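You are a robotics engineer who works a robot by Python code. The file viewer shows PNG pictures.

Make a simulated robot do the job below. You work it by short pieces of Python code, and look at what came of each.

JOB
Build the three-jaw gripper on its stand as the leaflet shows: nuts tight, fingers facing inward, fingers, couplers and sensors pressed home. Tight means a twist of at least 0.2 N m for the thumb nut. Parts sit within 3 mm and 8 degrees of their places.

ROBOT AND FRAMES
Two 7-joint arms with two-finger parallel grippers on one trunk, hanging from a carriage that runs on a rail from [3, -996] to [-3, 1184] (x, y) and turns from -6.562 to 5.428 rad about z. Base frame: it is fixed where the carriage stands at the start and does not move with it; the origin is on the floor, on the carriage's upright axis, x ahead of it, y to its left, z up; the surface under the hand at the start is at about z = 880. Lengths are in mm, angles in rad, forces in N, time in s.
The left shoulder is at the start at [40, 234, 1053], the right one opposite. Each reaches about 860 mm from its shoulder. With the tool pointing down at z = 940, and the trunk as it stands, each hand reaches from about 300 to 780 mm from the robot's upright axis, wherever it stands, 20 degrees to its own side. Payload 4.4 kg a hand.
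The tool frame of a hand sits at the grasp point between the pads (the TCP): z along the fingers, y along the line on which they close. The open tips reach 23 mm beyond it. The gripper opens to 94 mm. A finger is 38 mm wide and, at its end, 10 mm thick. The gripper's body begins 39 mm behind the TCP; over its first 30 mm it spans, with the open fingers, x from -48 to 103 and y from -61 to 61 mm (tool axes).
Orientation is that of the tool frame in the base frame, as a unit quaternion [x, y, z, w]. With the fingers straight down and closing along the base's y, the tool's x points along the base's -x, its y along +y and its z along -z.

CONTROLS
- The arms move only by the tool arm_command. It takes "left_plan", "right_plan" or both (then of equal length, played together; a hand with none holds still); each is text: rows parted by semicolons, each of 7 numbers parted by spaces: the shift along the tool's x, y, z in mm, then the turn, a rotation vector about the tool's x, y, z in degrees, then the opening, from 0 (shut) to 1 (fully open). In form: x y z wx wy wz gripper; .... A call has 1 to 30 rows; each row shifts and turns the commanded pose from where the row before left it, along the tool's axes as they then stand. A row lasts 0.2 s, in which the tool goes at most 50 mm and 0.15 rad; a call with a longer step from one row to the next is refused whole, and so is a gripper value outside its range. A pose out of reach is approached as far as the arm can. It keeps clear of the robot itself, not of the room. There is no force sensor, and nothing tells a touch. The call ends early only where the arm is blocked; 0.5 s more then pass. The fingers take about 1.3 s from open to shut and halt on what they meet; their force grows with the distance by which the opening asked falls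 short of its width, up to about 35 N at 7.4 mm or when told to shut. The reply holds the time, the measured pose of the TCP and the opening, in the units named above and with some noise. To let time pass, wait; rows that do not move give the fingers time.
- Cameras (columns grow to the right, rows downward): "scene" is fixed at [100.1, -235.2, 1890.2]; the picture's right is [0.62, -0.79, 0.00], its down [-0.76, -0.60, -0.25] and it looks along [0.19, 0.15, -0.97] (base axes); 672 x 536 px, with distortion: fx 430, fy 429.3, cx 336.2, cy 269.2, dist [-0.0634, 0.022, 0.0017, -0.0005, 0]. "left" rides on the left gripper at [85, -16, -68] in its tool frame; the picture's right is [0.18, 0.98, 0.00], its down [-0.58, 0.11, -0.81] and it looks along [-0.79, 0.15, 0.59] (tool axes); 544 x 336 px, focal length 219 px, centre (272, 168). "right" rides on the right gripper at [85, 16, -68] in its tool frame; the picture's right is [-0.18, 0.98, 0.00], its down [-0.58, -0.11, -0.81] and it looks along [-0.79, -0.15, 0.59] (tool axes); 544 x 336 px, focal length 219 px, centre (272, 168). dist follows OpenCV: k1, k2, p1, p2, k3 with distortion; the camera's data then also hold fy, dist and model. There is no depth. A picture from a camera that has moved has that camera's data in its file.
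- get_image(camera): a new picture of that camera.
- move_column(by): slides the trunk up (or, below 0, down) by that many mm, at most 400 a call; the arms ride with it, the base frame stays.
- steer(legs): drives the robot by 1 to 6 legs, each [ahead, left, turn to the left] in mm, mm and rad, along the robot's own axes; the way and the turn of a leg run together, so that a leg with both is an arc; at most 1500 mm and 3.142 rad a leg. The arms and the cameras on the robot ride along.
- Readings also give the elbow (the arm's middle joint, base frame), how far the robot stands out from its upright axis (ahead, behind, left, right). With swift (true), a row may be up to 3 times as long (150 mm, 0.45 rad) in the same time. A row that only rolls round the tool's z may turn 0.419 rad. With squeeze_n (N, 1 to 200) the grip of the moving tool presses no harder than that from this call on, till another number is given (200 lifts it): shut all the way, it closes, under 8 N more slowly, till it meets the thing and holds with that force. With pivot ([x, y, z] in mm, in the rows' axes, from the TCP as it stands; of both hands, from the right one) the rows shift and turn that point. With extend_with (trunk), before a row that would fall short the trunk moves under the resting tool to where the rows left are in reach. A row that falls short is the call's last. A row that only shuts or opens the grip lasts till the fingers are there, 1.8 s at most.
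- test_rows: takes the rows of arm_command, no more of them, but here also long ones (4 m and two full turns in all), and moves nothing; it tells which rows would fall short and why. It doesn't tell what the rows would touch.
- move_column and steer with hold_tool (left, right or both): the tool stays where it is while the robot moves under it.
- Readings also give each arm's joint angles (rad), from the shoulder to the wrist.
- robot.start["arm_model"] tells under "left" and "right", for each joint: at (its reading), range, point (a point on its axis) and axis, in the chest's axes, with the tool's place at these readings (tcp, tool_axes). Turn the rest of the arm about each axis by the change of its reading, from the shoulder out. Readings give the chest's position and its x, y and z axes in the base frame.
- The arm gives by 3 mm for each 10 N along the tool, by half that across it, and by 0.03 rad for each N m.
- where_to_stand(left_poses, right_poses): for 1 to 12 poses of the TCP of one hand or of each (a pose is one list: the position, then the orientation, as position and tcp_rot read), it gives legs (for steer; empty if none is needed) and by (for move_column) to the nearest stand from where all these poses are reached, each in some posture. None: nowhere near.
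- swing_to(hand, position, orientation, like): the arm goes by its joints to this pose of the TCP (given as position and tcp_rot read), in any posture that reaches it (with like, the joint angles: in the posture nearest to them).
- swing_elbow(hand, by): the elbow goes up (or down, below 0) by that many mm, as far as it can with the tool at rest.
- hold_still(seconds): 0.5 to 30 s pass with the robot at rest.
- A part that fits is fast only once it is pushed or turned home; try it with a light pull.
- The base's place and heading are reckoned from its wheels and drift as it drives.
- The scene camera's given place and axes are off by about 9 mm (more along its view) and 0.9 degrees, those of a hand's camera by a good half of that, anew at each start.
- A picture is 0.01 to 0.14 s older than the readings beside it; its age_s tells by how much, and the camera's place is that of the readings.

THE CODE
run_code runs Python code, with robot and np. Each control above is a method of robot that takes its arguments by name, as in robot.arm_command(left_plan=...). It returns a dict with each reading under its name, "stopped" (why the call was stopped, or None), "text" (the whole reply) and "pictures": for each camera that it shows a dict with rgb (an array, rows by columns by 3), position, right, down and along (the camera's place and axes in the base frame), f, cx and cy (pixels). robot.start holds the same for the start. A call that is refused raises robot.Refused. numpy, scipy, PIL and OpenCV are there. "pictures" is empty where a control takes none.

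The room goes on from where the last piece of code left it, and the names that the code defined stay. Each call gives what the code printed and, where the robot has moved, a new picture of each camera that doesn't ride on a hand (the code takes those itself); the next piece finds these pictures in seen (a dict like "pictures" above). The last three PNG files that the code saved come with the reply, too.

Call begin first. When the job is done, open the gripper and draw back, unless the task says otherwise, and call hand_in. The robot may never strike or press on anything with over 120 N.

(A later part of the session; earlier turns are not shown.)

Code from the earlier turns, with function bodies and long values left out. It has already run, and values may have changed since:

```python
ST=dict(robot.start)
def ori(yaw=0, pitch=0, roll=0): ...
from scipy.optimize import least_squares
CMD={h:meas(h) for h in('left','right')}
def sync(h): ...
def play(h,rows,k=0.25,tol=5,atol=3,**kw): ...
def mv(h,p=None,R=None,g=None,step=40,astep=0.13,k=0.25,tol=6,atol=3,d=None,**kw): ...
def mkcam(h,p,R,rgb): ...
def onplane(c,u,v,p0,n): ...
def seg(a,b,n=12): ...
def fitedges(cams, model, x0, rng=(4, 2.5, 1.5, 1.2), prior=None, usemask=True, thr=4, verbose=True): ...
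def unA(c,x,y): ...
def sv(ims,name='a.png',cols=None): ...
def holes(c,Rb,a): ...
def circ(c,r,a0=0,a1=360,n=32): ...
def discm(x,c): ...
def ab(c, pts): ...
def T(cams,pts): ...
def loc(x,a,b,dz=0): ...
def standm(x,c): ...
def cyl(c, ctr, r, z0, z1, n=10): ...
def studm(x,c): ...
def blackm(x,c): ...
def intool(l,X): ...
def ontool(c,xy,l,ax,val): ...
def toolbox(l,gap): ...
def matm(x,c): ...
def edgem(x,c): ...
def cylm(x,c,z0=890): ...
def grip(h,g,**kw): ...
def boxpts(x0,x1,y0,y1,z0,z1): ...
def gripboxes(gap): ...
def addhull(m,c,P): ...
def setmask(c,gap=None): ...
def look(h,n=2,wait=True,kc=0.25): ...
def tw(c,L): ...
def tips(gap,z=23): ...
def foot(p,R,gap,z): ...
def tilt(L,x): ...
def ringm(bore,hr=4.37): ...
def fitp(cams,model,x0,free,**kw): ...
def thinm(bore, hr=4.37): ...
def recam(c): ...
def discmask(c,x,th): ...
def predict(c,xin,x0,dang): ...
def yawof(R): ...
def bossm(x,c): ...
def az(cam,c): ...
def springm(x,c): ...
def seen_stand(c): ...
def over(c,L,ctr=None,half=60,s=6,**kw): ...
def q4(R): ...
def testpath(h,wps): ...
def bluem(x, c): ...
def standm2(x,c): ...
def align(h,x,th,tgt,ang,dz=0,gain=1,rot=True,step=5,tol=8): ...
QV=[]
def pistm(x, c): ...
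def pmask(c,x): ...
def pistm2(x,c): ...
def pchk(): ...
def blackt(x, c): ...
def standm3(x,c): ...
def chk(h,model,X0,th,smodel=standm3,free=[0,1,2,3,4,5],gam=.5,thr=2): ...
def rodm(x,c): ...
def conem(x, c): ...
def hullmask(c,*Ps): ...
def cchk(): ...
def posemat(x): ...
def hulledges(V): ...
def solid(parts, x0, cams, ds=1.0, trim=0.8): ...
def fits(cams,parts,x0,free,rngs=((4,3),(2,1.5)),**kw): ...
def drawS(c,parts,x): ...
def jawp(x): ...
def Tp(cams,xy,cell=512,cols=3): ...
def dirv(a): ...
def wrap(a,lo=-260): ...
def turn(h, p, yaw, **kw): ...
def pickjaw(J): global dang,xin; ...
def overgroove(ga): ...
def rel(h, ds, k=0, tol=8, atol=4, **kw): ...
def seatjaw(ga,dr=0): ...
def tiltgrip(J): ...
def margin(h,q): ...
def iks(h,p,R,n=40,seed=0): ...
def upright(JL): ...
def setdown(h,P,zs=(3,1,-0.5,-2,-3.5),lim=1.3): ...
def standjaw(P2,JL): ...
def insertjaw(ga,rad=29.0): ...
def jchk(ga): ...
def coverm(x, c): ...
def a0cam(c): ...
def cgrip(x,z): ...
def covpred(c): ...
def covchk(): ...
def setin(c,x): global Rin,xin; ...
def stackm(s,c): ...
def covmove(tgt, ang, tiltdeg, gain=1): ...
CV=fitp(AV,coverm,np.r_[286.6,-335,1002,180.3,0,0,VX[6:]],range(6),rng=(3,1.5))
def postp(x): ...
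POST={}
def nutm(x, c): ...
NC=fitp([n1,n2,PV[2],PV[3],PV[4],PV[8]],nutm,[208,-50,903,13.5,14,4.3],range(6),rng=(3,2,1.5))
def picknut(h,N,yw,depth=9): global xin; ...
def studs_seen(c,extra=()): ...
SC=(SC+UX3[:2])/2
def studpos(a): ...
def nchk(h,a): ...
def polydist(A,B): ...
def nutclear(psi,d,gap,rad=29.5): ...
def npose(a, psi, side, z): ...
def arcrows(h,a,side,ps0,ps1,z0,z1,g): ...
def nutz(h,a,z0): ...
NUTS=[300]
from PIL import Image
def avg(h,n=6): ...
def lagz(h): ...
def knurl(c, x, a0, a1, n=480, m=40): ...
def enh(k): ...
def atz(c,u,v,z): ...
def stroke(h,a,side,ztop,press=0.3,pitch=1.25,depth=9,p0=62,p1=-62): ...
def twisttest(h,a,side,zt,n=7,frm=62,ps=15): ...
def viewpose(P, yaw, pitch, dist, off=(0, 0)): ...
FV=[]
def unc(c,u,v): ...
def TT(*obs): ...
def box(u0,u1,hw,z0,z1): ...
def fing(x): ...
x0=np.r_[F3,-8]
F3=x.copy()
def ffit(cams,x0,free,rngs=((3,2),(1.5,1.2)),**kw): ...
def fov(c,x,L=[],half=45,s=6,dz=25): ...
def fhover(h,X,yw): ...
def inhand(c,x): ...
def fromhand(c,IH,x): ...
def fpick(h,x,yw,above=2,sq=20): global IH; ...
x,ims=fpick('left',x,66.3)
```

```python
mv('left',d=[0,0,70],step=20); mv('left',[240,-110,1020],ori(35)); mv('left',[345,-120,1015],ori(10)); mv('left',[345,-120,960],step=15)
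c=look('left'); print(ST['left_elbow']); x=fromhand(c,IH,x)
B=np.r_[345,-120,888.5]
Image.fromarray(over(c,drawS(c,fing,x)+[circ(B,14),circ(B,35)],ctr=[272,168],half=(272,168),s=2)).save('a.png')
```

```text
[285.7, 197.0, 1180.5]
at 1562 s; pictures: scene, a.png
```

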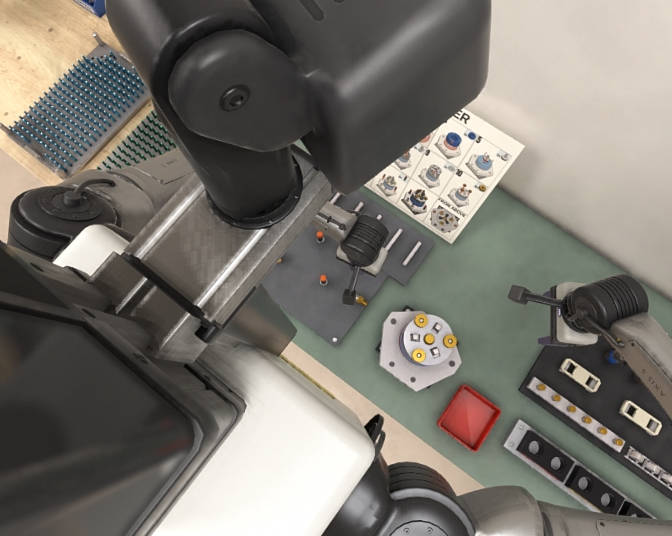

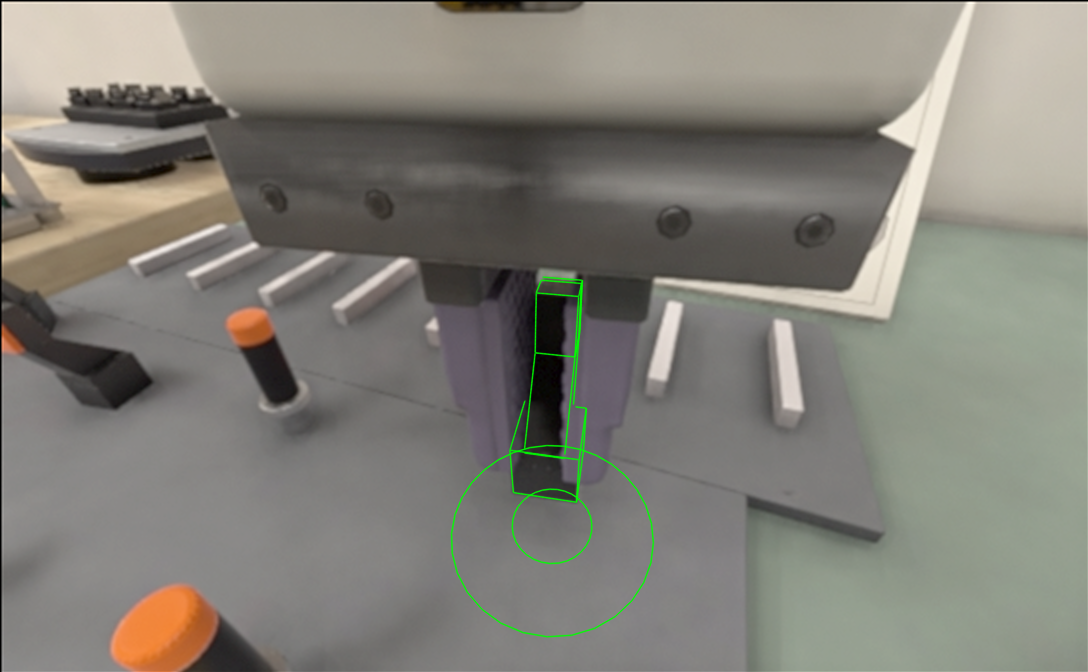

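```python
def fdrop(h,x,P):
    mv(h,[P[0],P[1],P[2]+IH[0][2]+6],step=8,k=0.3)
    c=setdown(h,[P[0],P[1],P[2]+IH[0][2]],zs=(2,0.5,-1,-2.5)); x=fromhand(c,IH,x); x[2]=P[2]; x[4:6]=0
    grip(h,0.18); grip(h,0.33); mv(h,d=[0,0,25],k=0.3,step=8); c1=look(h); mv(h,d=[0,0,50],step=15); c2=look(h)
    x=ffit([c1,c2],x,[0,1,3]); print('left standing at',x[:4]); return x,[fov(c1,x),fov(c2,x)]
FR,ims=fdrop('left',x,B)
mv('left',[340,60,1040],ori(10)); mv('left',[340,150,1030],ori(0)); 
q1=look('left'); mv('left',[350,130,1020],ori(60)); q2=look('left')
mv('left',[380,250,1100],ori(0)); print(ST['left_elbow'])
ims+=[over(c,[],ctr=P,half=45,s=6,gam=0.55) for P in ([345,200,915],[335,95,915]) for c in (q1,q2)]
sv(ims,cols=2)
```

```text
dz 2 res -0.7 11.8
dz 0.5 res -0.6 11.8
dz -1 res 0.4 11.8
dz -2.5 res 2.0 11.8
left standing at [ 344.41 -120.08  888.5  -169.98]
[146.9, 450.1, 1372.8]
at 1581 s; pictures: scene, a.png
```

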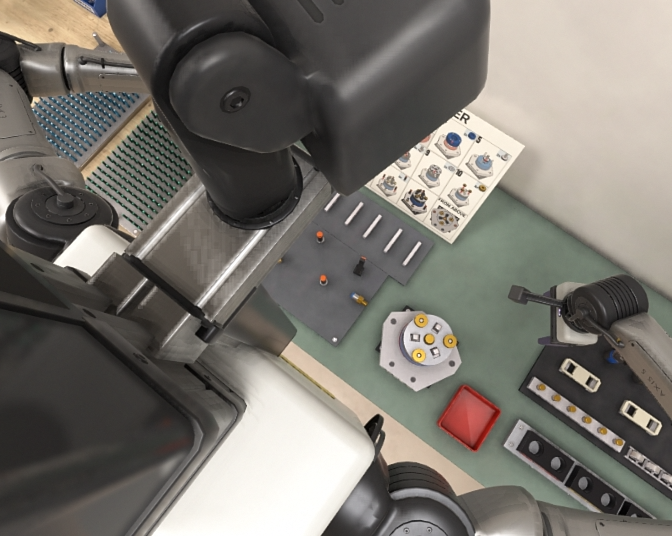

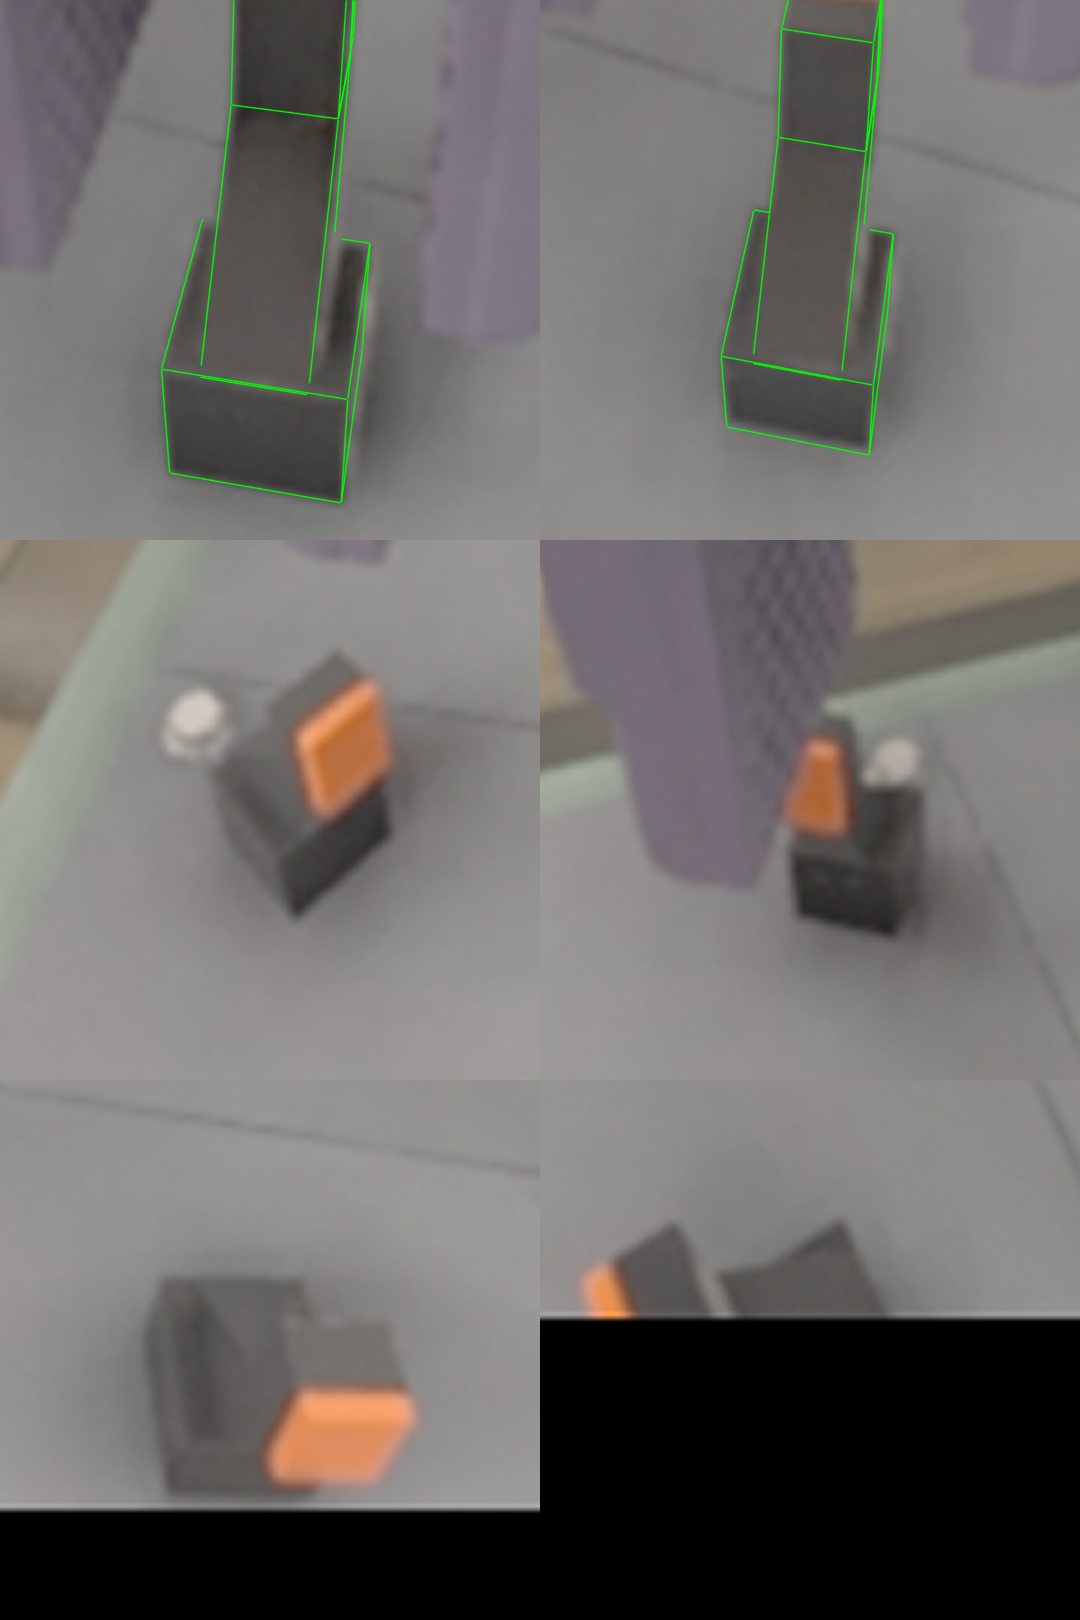

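```python
h='right'; sync(h); SV=[]
for yw in (-180,-60,60):
    P=np.r_[SC+14*dirv(yw+180)[:2],1010]; p,R=viewpose(P,yw,0,140); p[2]=max(p[2],1068)
    turn(h,p+[0,0,20],yw); mv(h,p); SV.append(look(h,3))
def nuthulls(): return [np.vstack([circ(np.r_[studpos(b)[:2],1019.3],14),circ(np.r_[studpos(b)[:2],1007],14),circ(np.r_[studpos(b)[:2],1002],9)]) for b in NUTS]
ims=[]
for g in POST:
    x=fits(SV,postp,POST[g],[0,1,3],rngs=((2.5,1.5),(1.5,1.2)),verbose=False); r=x[:2]-SC
    print(g,x[:4],'radial %.1f tang %.1f'%(r@dirv(g+.25)[:2],r@dirv(g+90.25)[:2])); POST[g]=x
sv([over(c,sum([drawS(c,postp,POST[g]) for g in POST],[]),ctr=np.r_[SC,1010],half=(95,85),s=4) for c in SV],cols=2)
```

```text
0 [ 316.38 -335.44  996.98   -0.38] radial 29.8 tang -0.2
120 [ 272.05 -309.01  995.9   119.33] radial 30.1 tang -0.7
240 [ 272.49 -359.22  995.19  239.85] radial 27.7 tang -0.4
at 1597 s; pictures: scene, a.png
```

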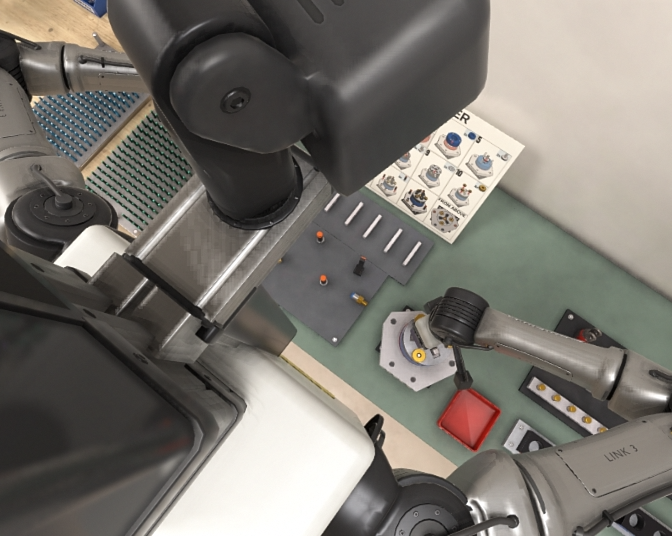

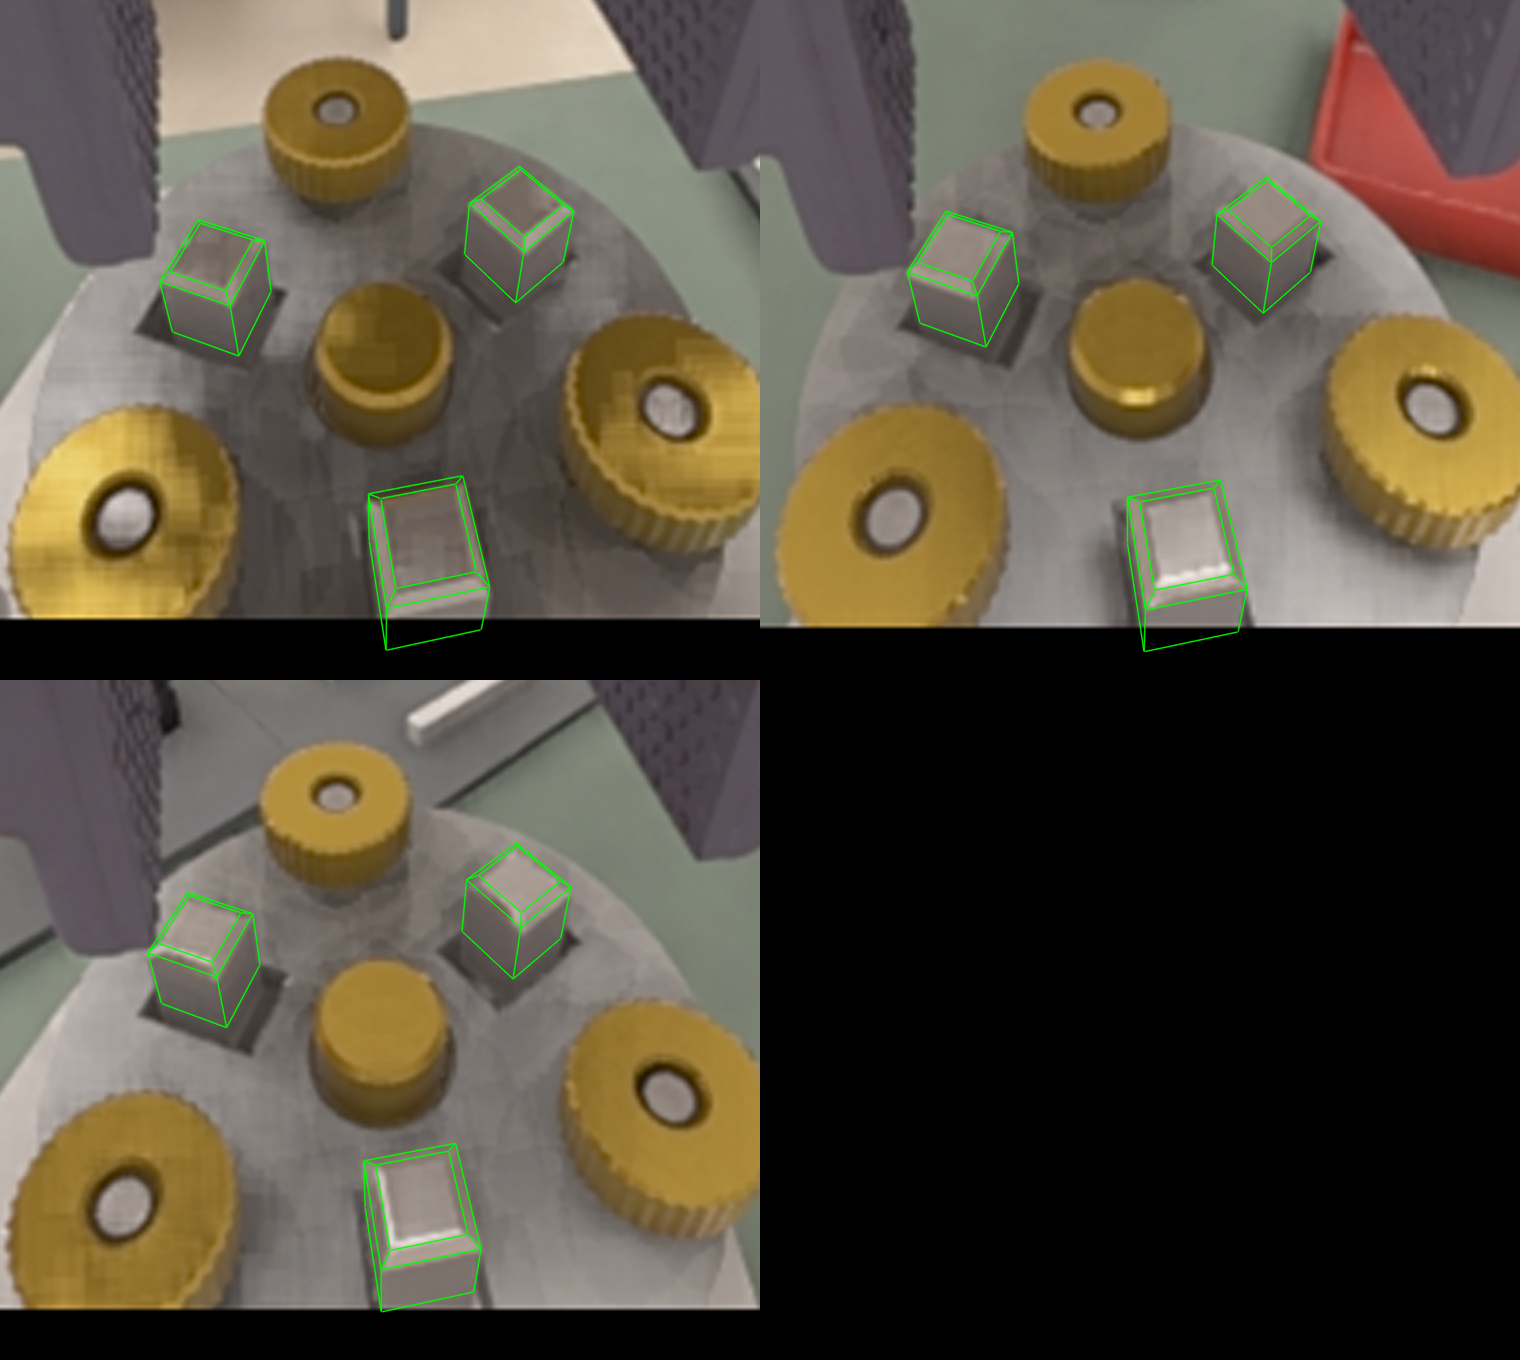

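```python
mv(h,d=[0,0,25]); turn(h,[340,-200,1080],10)
x,ims=fhover(h,FR,10); print(ST['right_elbow'])
x,im2=fpick(h,x,x[3]+180 if x[3]<-90 else x[3]-180,above=0.8,sq=200); sv(ims+im2,cols=2)
```

```text
[ 344.51 -121.15  888.5  -171.32] [ 0.3  -0.17  1.12]
[362.7, -424.0, 1269.1]
e [0.03 0.65]
e [-0.72  0.05] z 0.11331819858105519 [348.1, -414.3, 1241.2]
gap 11.5
in hand [ 0.61  0.06 43.41] [-171.44    0.      0.07] 11.4
at 1609 s; pictures: scene, a.png
```

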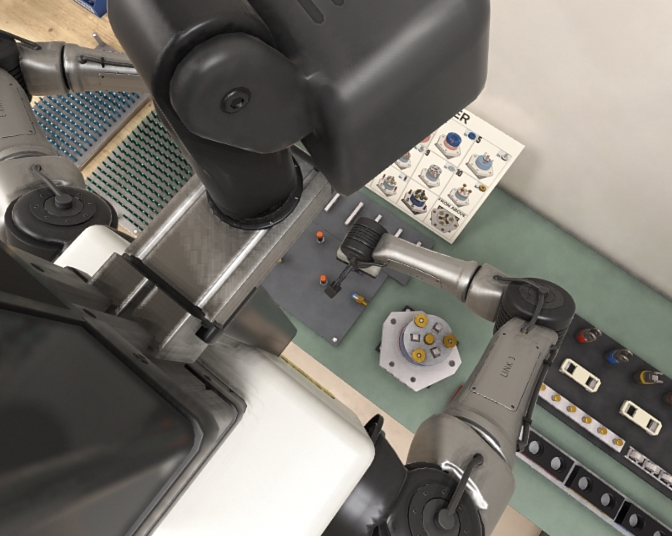

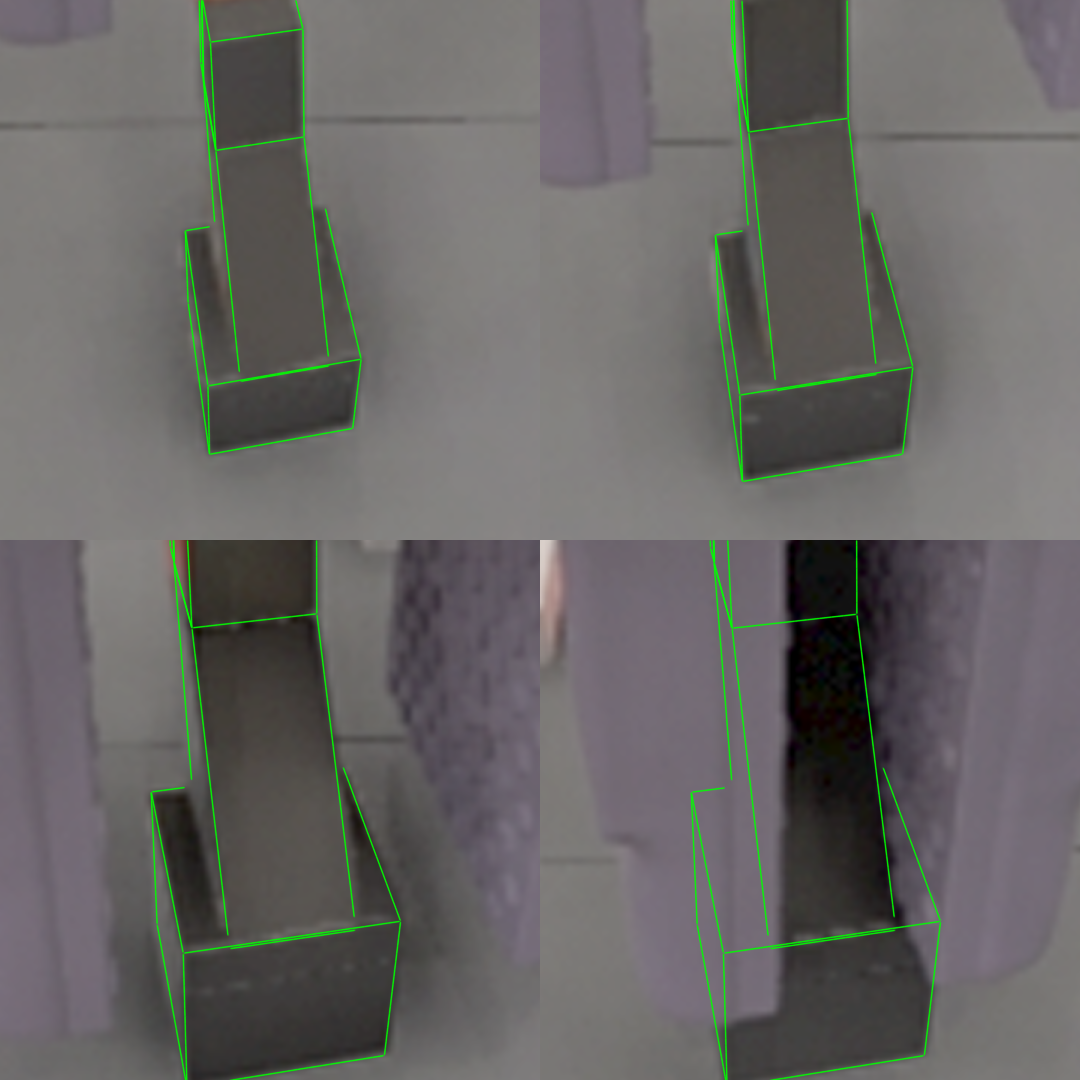

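```python
FING={}
def fchk(h,g,x,fitpost=True):
    c=look(h,3); x=ffit([c],fromhand(c,IH,x),[0,1],rngs=((1.5,1.2),))
    R=posemat(x); hull=[v@R.T+x[:3] for v in fing(np.r_[x[:6],x[6:8]+.6,x[8:]])]
    others=[v@posemat(y).T+y[:3] for y in FING.values() for v in fing(y)]
    ph=[postp(POST[k])[0]@posemat(POST[k]).T+POST[k][:3] for k in POST]
    cm=hullmask(c,*hull,*others)
    s=fitp([hullmask(cm,*nuthulls(),*ph)],lambda x,c:coverm(np.r_[x[:2]+CV[:2]-SC,CV[2:4],0,0,CV[6:]],c)[:2],SC,[0,1],rng=(3,2,1.5),verbose=False)
    P=POST[g].copy(); P[:2]+=s-SC; P2=P
    if fitpost: P2=fits([cm],postp,P,[0,1],rngs=((2,1.2),),verbose=False)
    u,v=dirv(g)[:2],dirv(g+90)[:2]; e=x[:2]-P[:2]; e2=x[:2]-P2[:2]
    print('bottom %.1f'%x[2],'in',intool(c,x[:3]),'err by cover r %.2f t %.2f'%(e@u,e@v),'by post r %.2f t %.2f'%(e2@u,e2@v),'yaw',wrap(x[3]-P[3],-180).round(1),x[4:6],'s',s-SC,'res',c['tcp']-CMD[h][0],c['gap'])
    return c,x,(e+e2)/2,over(c,drawS(c,fing,x)+drawS(c,postp,P2),ctr=x[:3]+[0,0,0],half=45,s=7,gam=0.6)
def fto(h,g,x,yw):
    Ry=ori(yw); dy=wrap(POST[g][3]-np.degrees(np.arctan2(*(Ry@IH[1])[1::-1,0])),-180); Ry=ori(yw+dy); print('dyaw',dy)
    off=Ry@IH[0]; P=np.r_[POST[g][:2],1018.7]-off
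    mv(h,[CMD[h][0][0],CMD[h][0][1],1010],step=20); turn(h,[345,-200,1125],(yw+wrap(yawof(CMD[h][1]),-270))/2); turn(h,[P[0],P[1],1125],yw+dy); mv(h,P+[0,0,9],step=15)
    return P
P=fto(h,240,x,60); c,x,e,im=fchk(h,240,x); sv([im]); Image.fromarray(c['rgb']).resize((1088,672),Image.LANCZOS).save('b.png')
```

```text
dyaw -0.021903651165075644
bottom 1028.1 in [ 0.58  0.03 43.41] err by cover r -0.70 t 0.71 by post r 0.12 t 0.42 yaw -0.2 [ 0.08 -0.04] s [-0.33  0.58] res [0.53 0.56 0.44] 11.4
at 1615 s; pictures: scene, a.png, b.png
```

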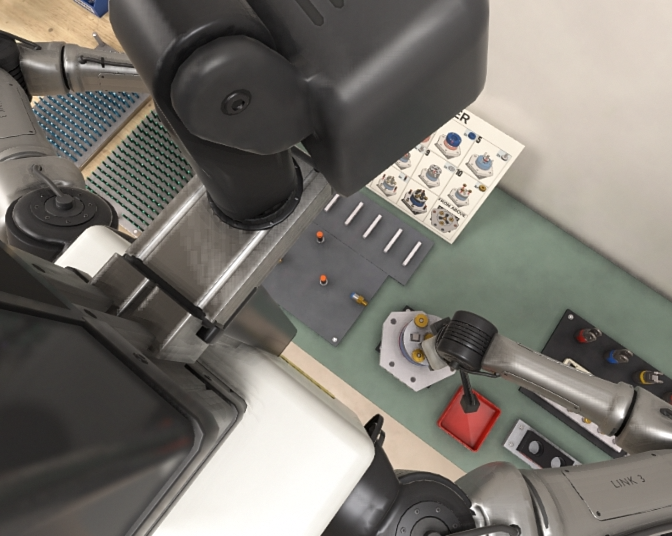

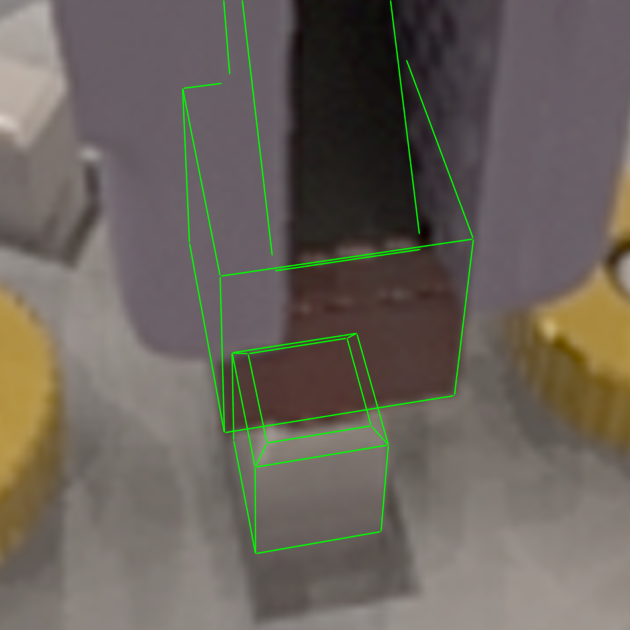

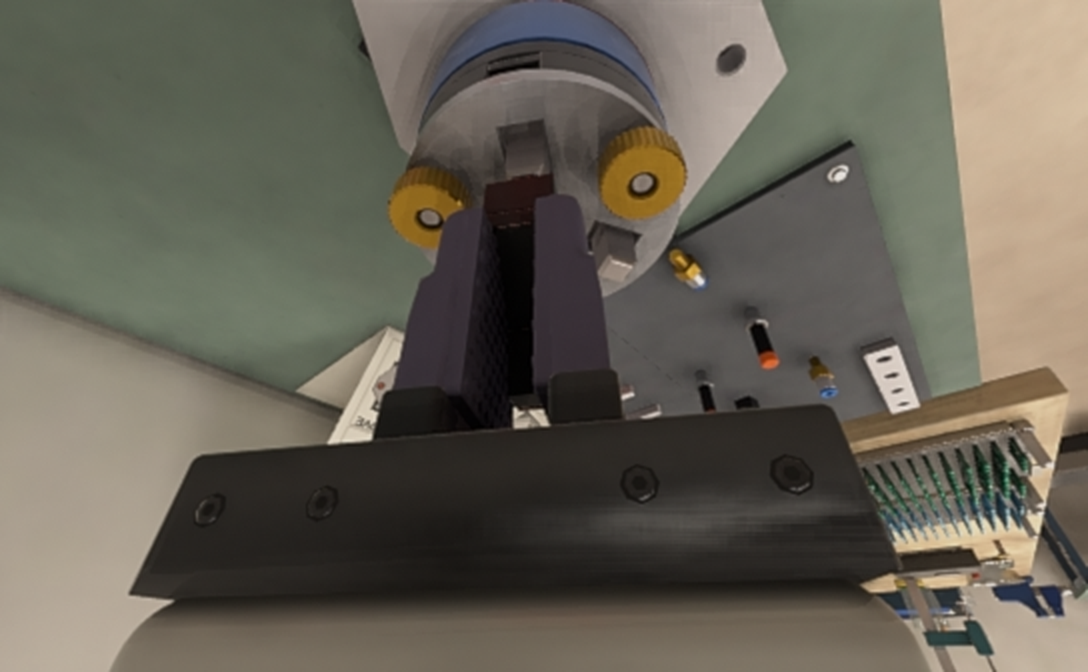

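```python
def fdown(h,g,x,e,n=8,lim=2.2):
    ims=[]
    mv(h,d=[-e[0]*.8,-e[1]*.8,-(x[2]-1021)],k=0,step=4); c,x,e,im=fchk(h,g,x); ims.append(im[::2,::2])
    if np.linalg.norm(e)>0.6: mv(h,d=[-e[0]*.7,-e[1]*.7,0],k=0); c,x,e,im=fchk(h,g,x); ims.append(im[::2,::2])
    r0=c['tcp'][2]-CMD[h][0][2]
    for i in range(n):
        mv(h,d=[0,0,-2.5],k=0,step=3,tol=9); c,x,e,im=fchk(h,g,x,fitpost=x[2]>1015); ims.append(im[::2,::2])
        if c['tcp'][2]-CMD[h][0][2]-r0*.5>lim: break
    sv(ims,cols=4); return c,x
c,x=fdown(h,240,x,e)
```

```text
bottom 1020.6 in [ 0.53 -0.02 43.41] err by cover r -0.49 t 1.16 by post r 0.07 t 1.19 yaw -0.2 [ 0.17 -0.07] s [-0.62  0.26] res [ 0.92 -0.15  0.03] 11.4
bottom 1020.5 in [ 0.56 -0.01 43.41] err by cover r 0.17 t -0.15 by post r 0.50 t -0.01 yaw -0.2 [ 0.08 -0.05] s [-0.58  0.61] res [ 0.35 -0.03 -0.09] 11.4
bottom 1018.6 in [ 0.56 -0.   43.41] err by cover r 0.64 t 0.75 by post r 1.38 t 0.34 yaw -0.2 [ 0.08 -0.04] s [-0.9   1.23] res [ 0.59 -0.29  0.49] 11.4
bottom 1016.0 in [ 0.53 -0.02 43.41] err by cover r 0.19 t 0.72 by post r 0.36 t 0.30 yaw -0.2 [0.03 0.04] s [-0.74  0.77] res [ 0.9  -0.43  0.41] 11.4
bottom 1013.8 in [ 0.56  0.   43.41] err by cover r 0.04 t -0.19 by post r 0.73 t -0.87 yaw -0.2 [ 0.13 -0.07] s [-0.07  0.44] res [ 0.87 -0.05  0.74] 11.4
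bottom 1010.8 in [ 0.58  0.01 43.41] err by cover r 0.07 t 0.11 by post r 0.07 t 0.11 yaw -0.1 [ 0.07 -0.04] s [-0.01  0.08] res [ 1.23 -0.61  0.22] 11.4
bottom 1007.9 in [ 0.55 -0.01 43.41] err by cover r -0.12 t 0.13 by post r -0.12 t 0.13 yaw -0.2 [ 0.09 -0.05] s [-0.83  0.26] res [ 0.49 -0.28 -0.16] 11.4
bottom 1006.1 in [ 0.56  0.01 43.41] err by cover r 0.94 t 1.04 by post r 0.94 t 1.04 yaw -0.1 [ 0.11 -0.08] s [-0.63  0.8 ] res [ 0.97 -1.09  0.53] 11.4
bottom 1005.1 in [ 0.56  0.04 43.41] err by cover r 0.57 t 0.50 by post r 0.57 t 0.50 yaw -0.2 [ 0.14 -0.11] s [0.01 0.67] res [ 1.35 -0.61  2.03] 11.4
bottom 1005.0 in [ 0.56  0.04 43.41] err by cover r 0.49 t 0.54 by post r 0.49 t 0.54 yaw -0.2 [ 0.07 -0.12] s [0.09 0.54] res [ 1.54 -0.71  4.45] 11.4
at 1626 s; pictures: scene, a.png
```

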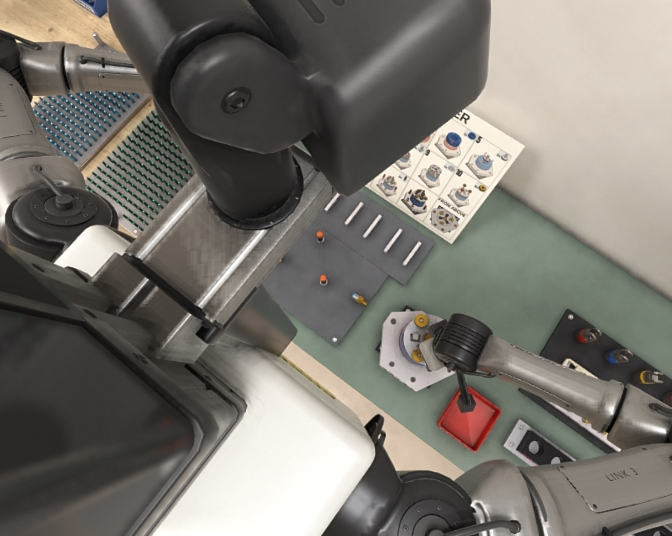

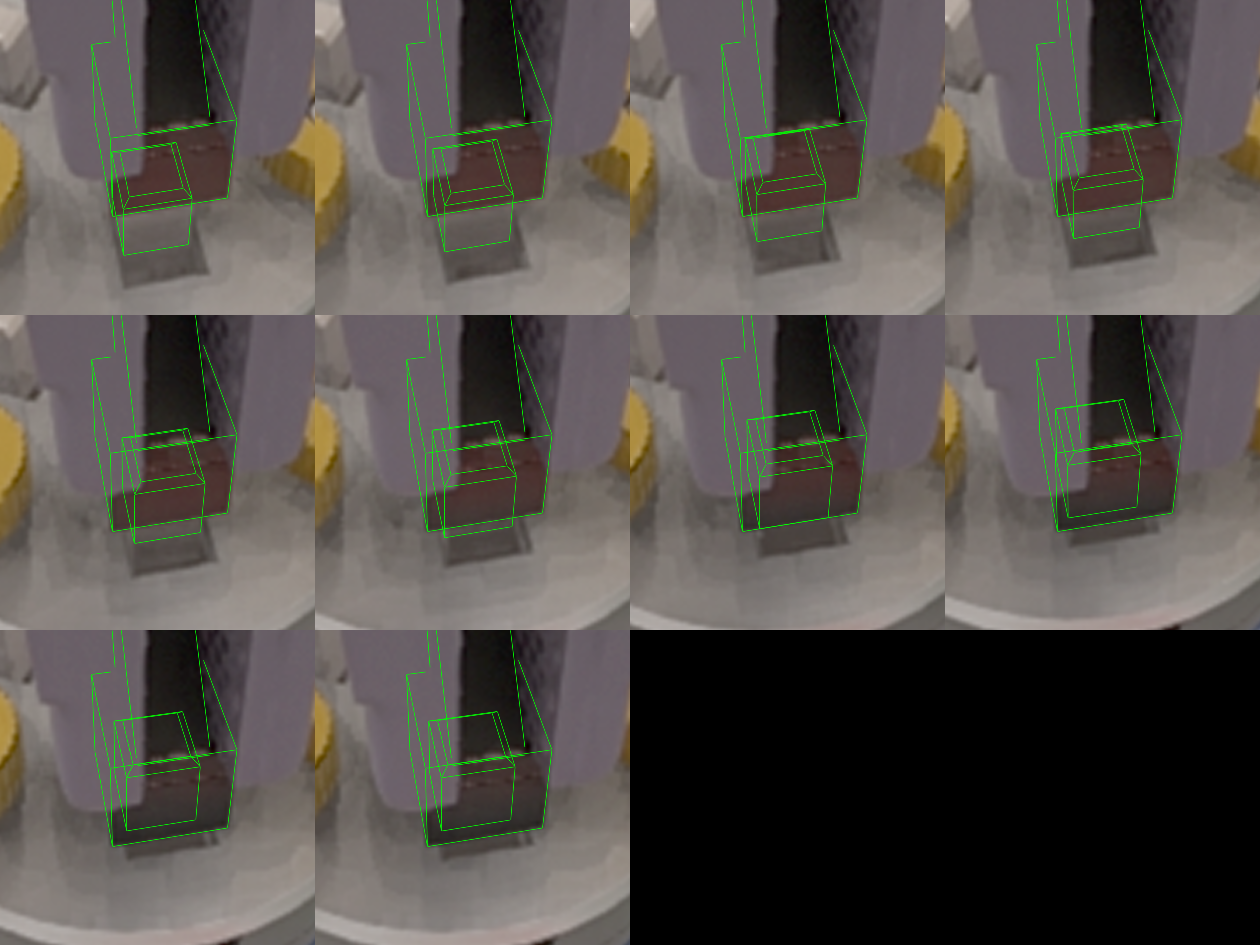

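```python
def fpress(h,g,x,n=4,d=2):
    ims=[]; r=0
    for i in range(n):
        mv(h,d=[0,0,-d],k=0,step=3,tol=20); c,x,e,im=fchk(h,g,x,fitpost=False); ims.append(im[::2,::2]); r1=c['tcp'][2]-CMD[h][0][2]
        if r1>12: break
    sv(ims,cols=4); return c,x
c,x=fpress(h,240,x)
```

```text
bottom 1004.3 in [ 0.56  0.04 43.41] err by cover r 0.11 t 0.46 by post r 0.11 t 0.46 yaw -0.1 [ 0.02 -0.12] s [-0.16 -0.08] res [ 1.44 -0.98  5.77] 11.4
bottom 1004.4 in [ 0.6   0.05 43.41] err by cover r 0.09 t 0.50 by post r 0.09 t 0.50 yaw -0.1 [ 0.02 -0.1 ] s [-0.01  0.06] res [ 1.66 -0.83  7.83] 11.4
bottom 1003.8 in [ 0.7  -0.02 43.41] err by cover r -0.56 t 0.52 by post r -0.56 t 0.52 yaw -0.1 [0.   0.11] s [ 0.22 -0.05] res [ 2.16 -0.41  9.23] 11.4
bottom 1004.0 in [ 0.82 -0.03 43.41] err by cover r -0.54 t 0.72 by post r -0.54 t 0.72 yaw -0.1 [0.02 0.35] s [ 0.11 -0.43] res [ 2.15 -0.95 11.4 ] 11.4
at 1630 s; pictures: scene, a.png
```

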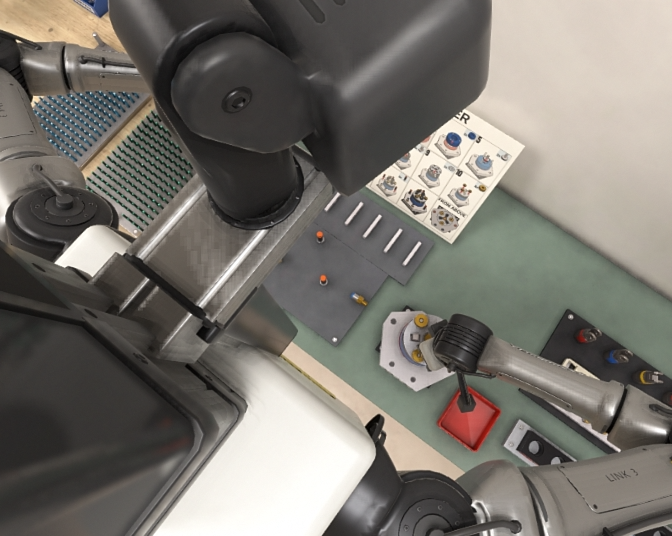

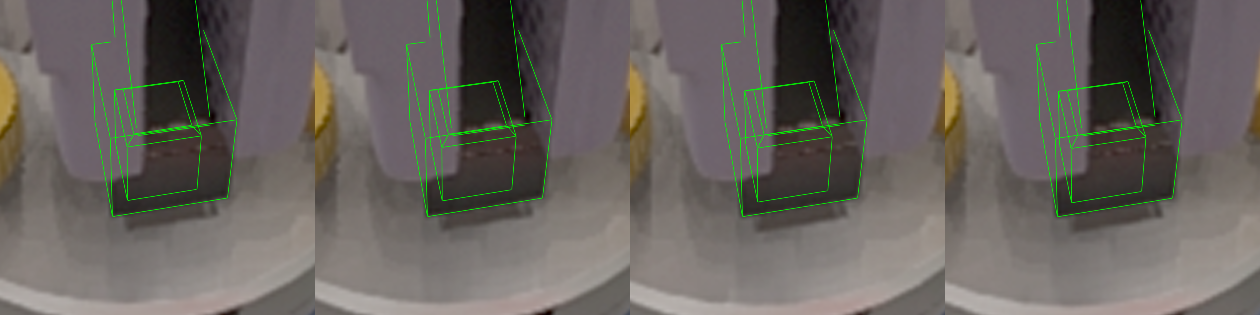

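```python
def fpull(h,g,x,c,ups=(1.5,1.5,1.0)):
    ims=[]; r=c['tcp']-CMD[h][0]
    mv(h,d=[0,0,r[2]-0.7],k=0,step=4,tol=20); c,x,e,im=fchk(h,g,x,fitpost=False); ims.append(im[::2,::2])
    for u in ups:
        mv(h,d=[0,0,u],k=0,step=4,tol=20); c,x,e,im=fchk(h,g,x,fitpost=False); ims.append(im[::2,::2])
    sv(ims,cols=4); return c,x
c,x=fpull(h,240,x,c)
```

```text
bottom 1003.9 in [ 0.84 -0.05 43.41] err by cover r -0.50 t -0.03 by post r -0.50 t -0.03 yaw -0.2 [ 0.26 -0.01] s [-0.08 -0.7 ] res [ 1.27 -0.52  0.61] 11.4
bottom 1004.3 in [ 0.84 -0.03 43.41] err by cover r 0.07 t 0.04 by post r 0.07 t 0.04 yaw -0.2 [0.26 0.1 ] s [ 0.   -0.33] res [ 1.11 -0.76 -0.42] 11.4
bottom 1004.2 in [ 0.83 -0.06 43.41] err by cover r 0.03 t 0.08 by post r 0.03 t 0.08 yaw -0.2 [0.16 0.05] s [ 0.48 -0.71] res [ 1.69 -1.12 -2.06] 11.4
bottom 1007.9 in [ 0.82 -0.06 43.41] err by cover r 0.44 t -0.21 by post r 0.44 t -0.21 yaw -0.2 [0.14 0.01] s [-0.1   0.35] res [ 0.68 -0.26  0.6 ] 11.4
at 1634 s; pictures: scene, a.png
```

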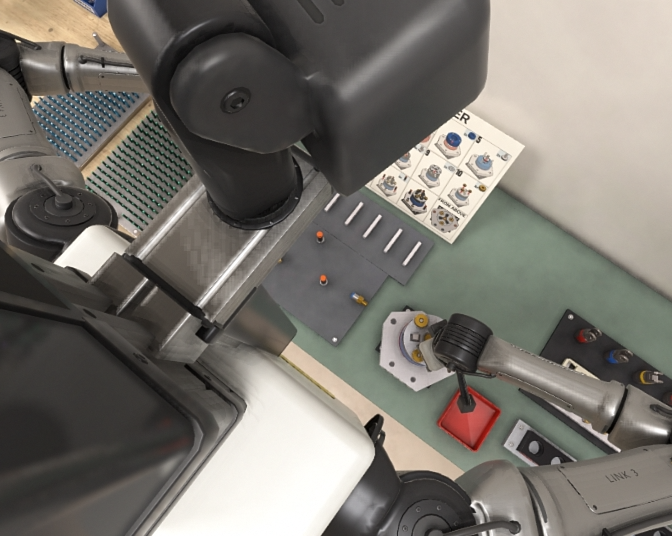

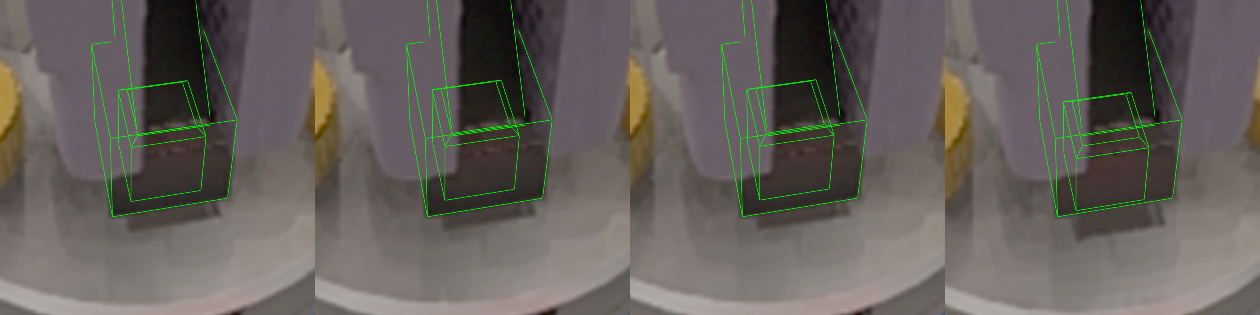

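```python
def topm(x,c):
    d=np.array(x[:3]); L=[l+d for l in coverm(np.r_[CV[:4],0,0,CV[6:]],c)[:2]]
    for b in (60,180,300): L+=nutm(np.r_[studpos(b)[:2]+d[:2],1018.7+d[2],NC[3:]],c)[:3]
    return L
def fz(h,x):
    c=look(h,3); x=ffit([c],fromhand(c,IH,x),[0,1],rngs=((1.5,1.2),))
    hull=[v@posemat(y).T+y[:3] for y in list(FING.values())+[x] for v in fing(np.r_[y[:6],y[6:8]+.6,y[8:]])]
    d=fitp([hullmask(c,*hull)],topm,[0,0,0],[0,1,2],rng=(3,2,1.5),verbose=False)
    r=x[:2]-SC-d[:2]; g=np.degrees(np.arctan2(r[1],r[0]))%360
    print('cmd %.1f'%(CMD[h][0][2]-IH[0][2]),'bottom %.2f'%x[2],'rel %.2f'%(x[2]-d[2]),'radial %.2f ang %.1f'%(np.linalg.norm(r),g),'in',intool(c,x[:3])[:2],'res',c['tcp']-CMD[h][0]); return c,x,d
c,x,d=fz(h,x)
for i in range(12):
    mv(h,d=[0,0,-1],k=0,tol=20); c,x,d=fz(h,x)
R=posemat(x); sv([over(c,topm(d,c)+drawS(c,fing,x),ctr=x[:3],half=(100,70),s=5),over(c,[np.array([[9.85,v,w] for v in (2,4)])@R.T+x[:3] for w in (0,13,14,15,16,17,19.5)],ctr=x[:3]+[0,0,10],half=(50,35),s=10,gam=.45)],cols=1)
```

```text
cmd 1007.3 bottom 1007.83 rel 1008.29 radial 28.24 ang 239.7 in [ 0.82 -0.08] res [ 0.77 -0.28  0.57]
cmd 1006.3 bottom 1006.54 rel 1007.11 radial 28.30 ang 239.5 in [ 0.82 -0.1 ] res [ 0.72 -0.36  0.28]
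cmd 1005.3 bottom 1005.67 rel 1005.86 radial 28.15 ang 239.8 in [ 0.83 -0.07] res [ 0.76 -0.63  0.41]
cmd 1004.3 bottom 1004.54 rel 1005.36 radial 28.19 ang 239.9 in [ 0.82 -0.12] res [ 1.12 -0.67  0.28]
cmd 1003.3 bottom 1003.70 rel 1004.43 radial 28.26 ang 239.9 in [ 0.82 -0.11] res [0.83 0.09 0.44]
cmd 1002.3 bottom 1003.34 rel 1004.20 radial 28.17 ang 239.7 in [ 0.81 -0.03] res [0.82 0.09 1.08]
cmd 1001.3 bottom 1003.66 rel 1004.18 radial 28.16 ang 239.8 in [ 0.82 -0.06] res [1.16 0.22 2.41]
cmd 1000.3 bottom 1003.62 rel 1004.13 radial 28.09 ang 240.0 in [ 0.81 -0.07] res [1.14 0.21 3.37]
cmd 999.3 bottom 1003.59 rel 1004.15 radial 28.12 ang 240.0 in [ 0.83 -0.05] res [1.29 0.19 4.33]
cmd 998.3 bottom 1003.51 rel 1004.14 radial 28.04 ang 240.6 in [ 0.83 -0.12] res [1.46 0.13 5.25]
cmd 997.3 bottom 1003.94 rel 1003.89 radial 27.91 ang 240.5 in [ 0.82 -0.08] res [ 1.7  -0.63  6.68]
cmd 996.3 bottom 1004.47 rel 1003.93 radial 27.83 ang 240.9 in [ 0.83 -0.1 ] res [ 1.8  -1.28  8.21]
cmd 995.3 bottom 1003.89 rel 1003.93 radial 27.72 ang 241.4 in [ 0.85 -0.06] res [ 2.15 -1.25  8.63]
at 1646 s; pictures: scene, a.png
```

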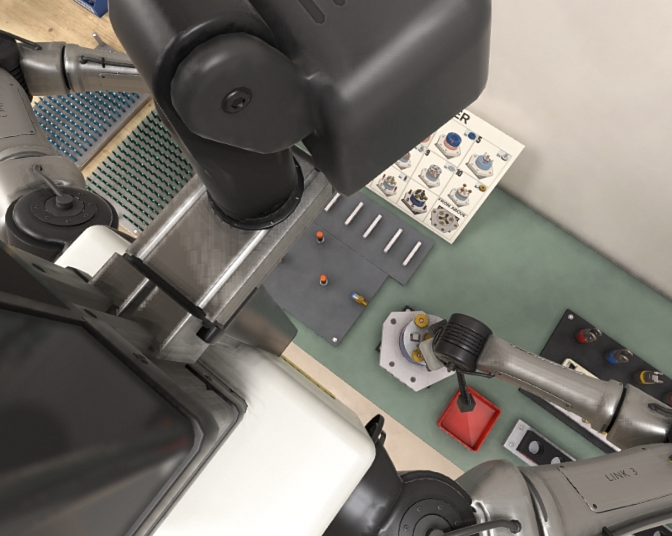

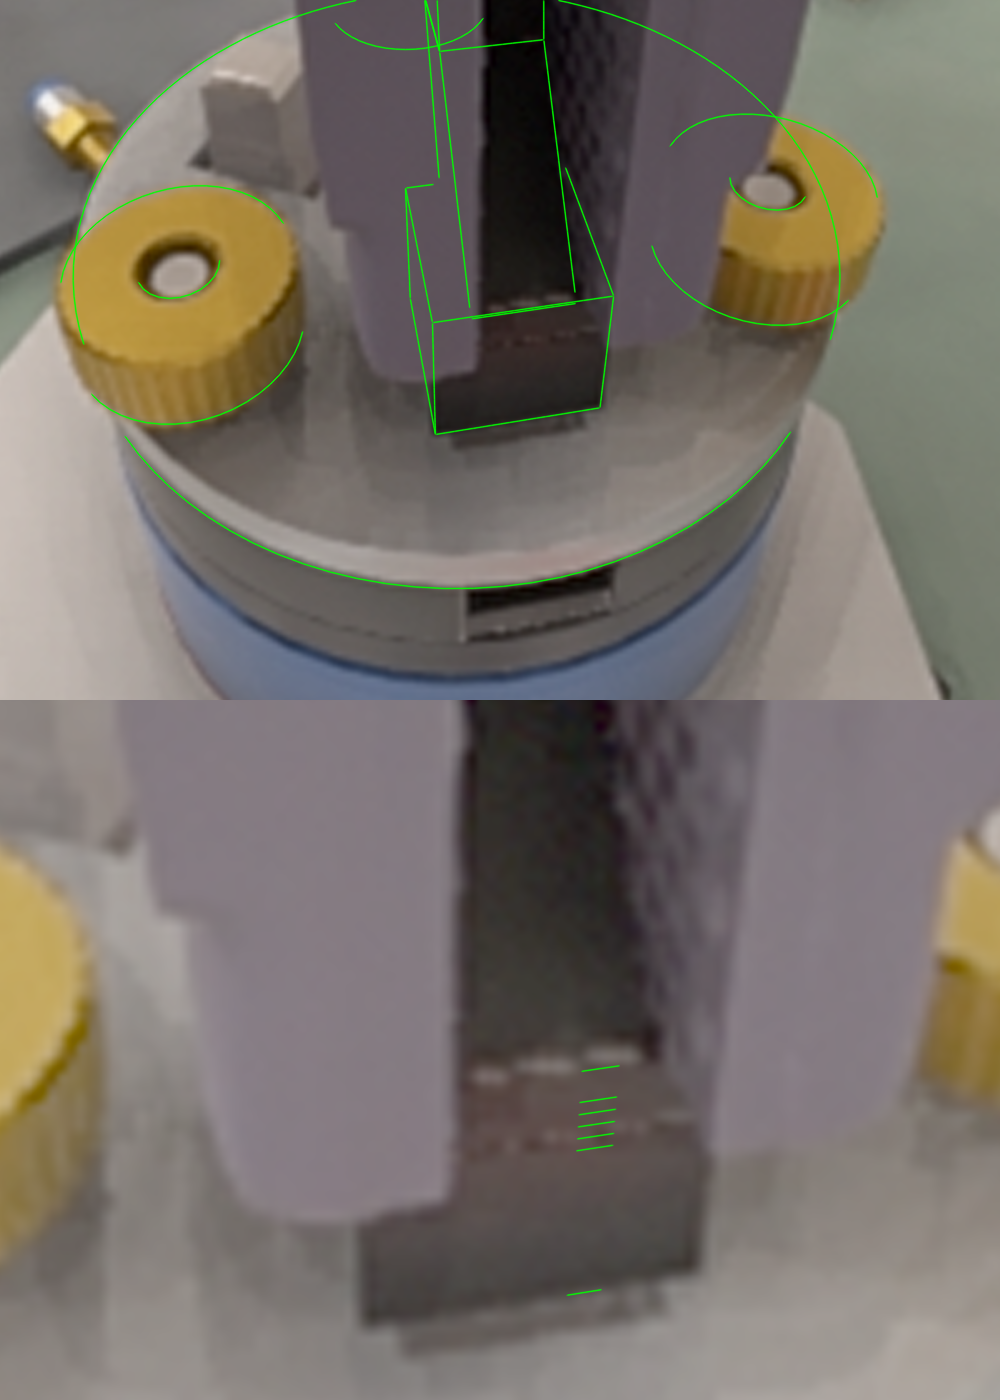

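```python
mv(h,d=[-0.5,0.3,-2.5],k=0,tol=20); c,x,d=fz(h,x)
mv(h,d=[0.5,-0.3,10.7],k=0,tol=20,step=4); c,x,d=fz(h,x)
mv(h,d=[0,0,1.0],k=0,tol=20); c,x,d=fz(h,x)
mv(h,d=[0,0,0.9],k=0,tol=20); c,x,d=fz(h,x)
```

```text
cmd 992.8 bottom 1003.34 rel 1003.62 radial 27.66 ang 241.7 in [ 1.06 -0.21] res [ 2.95 -1.09 10.58]
cmd 1003.5 bottom 1004.41 rel 1005.22 radial 28.93 ang 240.4 in [ 1.07 -0.2 ] res [ 0.66 -0.73  0.96]
cmd 1004.5 bottom 1004.61 rel 1005.20 radial 28.90 ang 240.5 in [ 1.07 -0.2 ] res [ 0.71 -0.69  0.15]
cmd 1005.4 bottom 1005.77 rel 1006.45 radial 28.79 ang 240.2 in [ 1.08 -0.2 ] res [ 0.46 -0.63  0.41]
at 1650 s; pictures: scene
```

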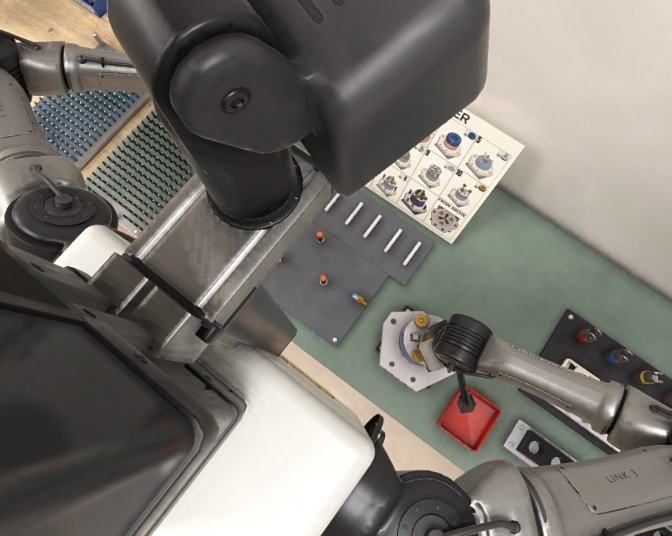

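```python
for i in range(2):
    mv(h,d=[0,0,1.2],k=0,tol=20); c,x,d=fz(h,x)
mv(h,d=[0,0,13],k=0,step=4); c,x,e,im=fchk(h,240,x); sv([im])
```

```text
cmd 1006.6 bottom 1007.02 rel 1007.52 radial 28.80 ang 240.2 in [ 1.08 -0.24] res [ 0.77 -0.52  0.46]
cmd 1007.8 bottom 1008.26 rel 1008.35 radial 28.71 ang 240.3 in [ 1.08 -0.23] res [ 0.33 -0.88  0.5 ]
bottom 1021.8 in [ 1.07 -0.2  43.41] err by cover r 1.02 t 0.09 by post r -0.00 t -0.07 yaw -0.3 [ 0.15 -0.05] s [ 0.17 -0.14] res [ 0.93 -1.08  1.  ] 11.4
at 1654 s; pictures: scene, a.png
```

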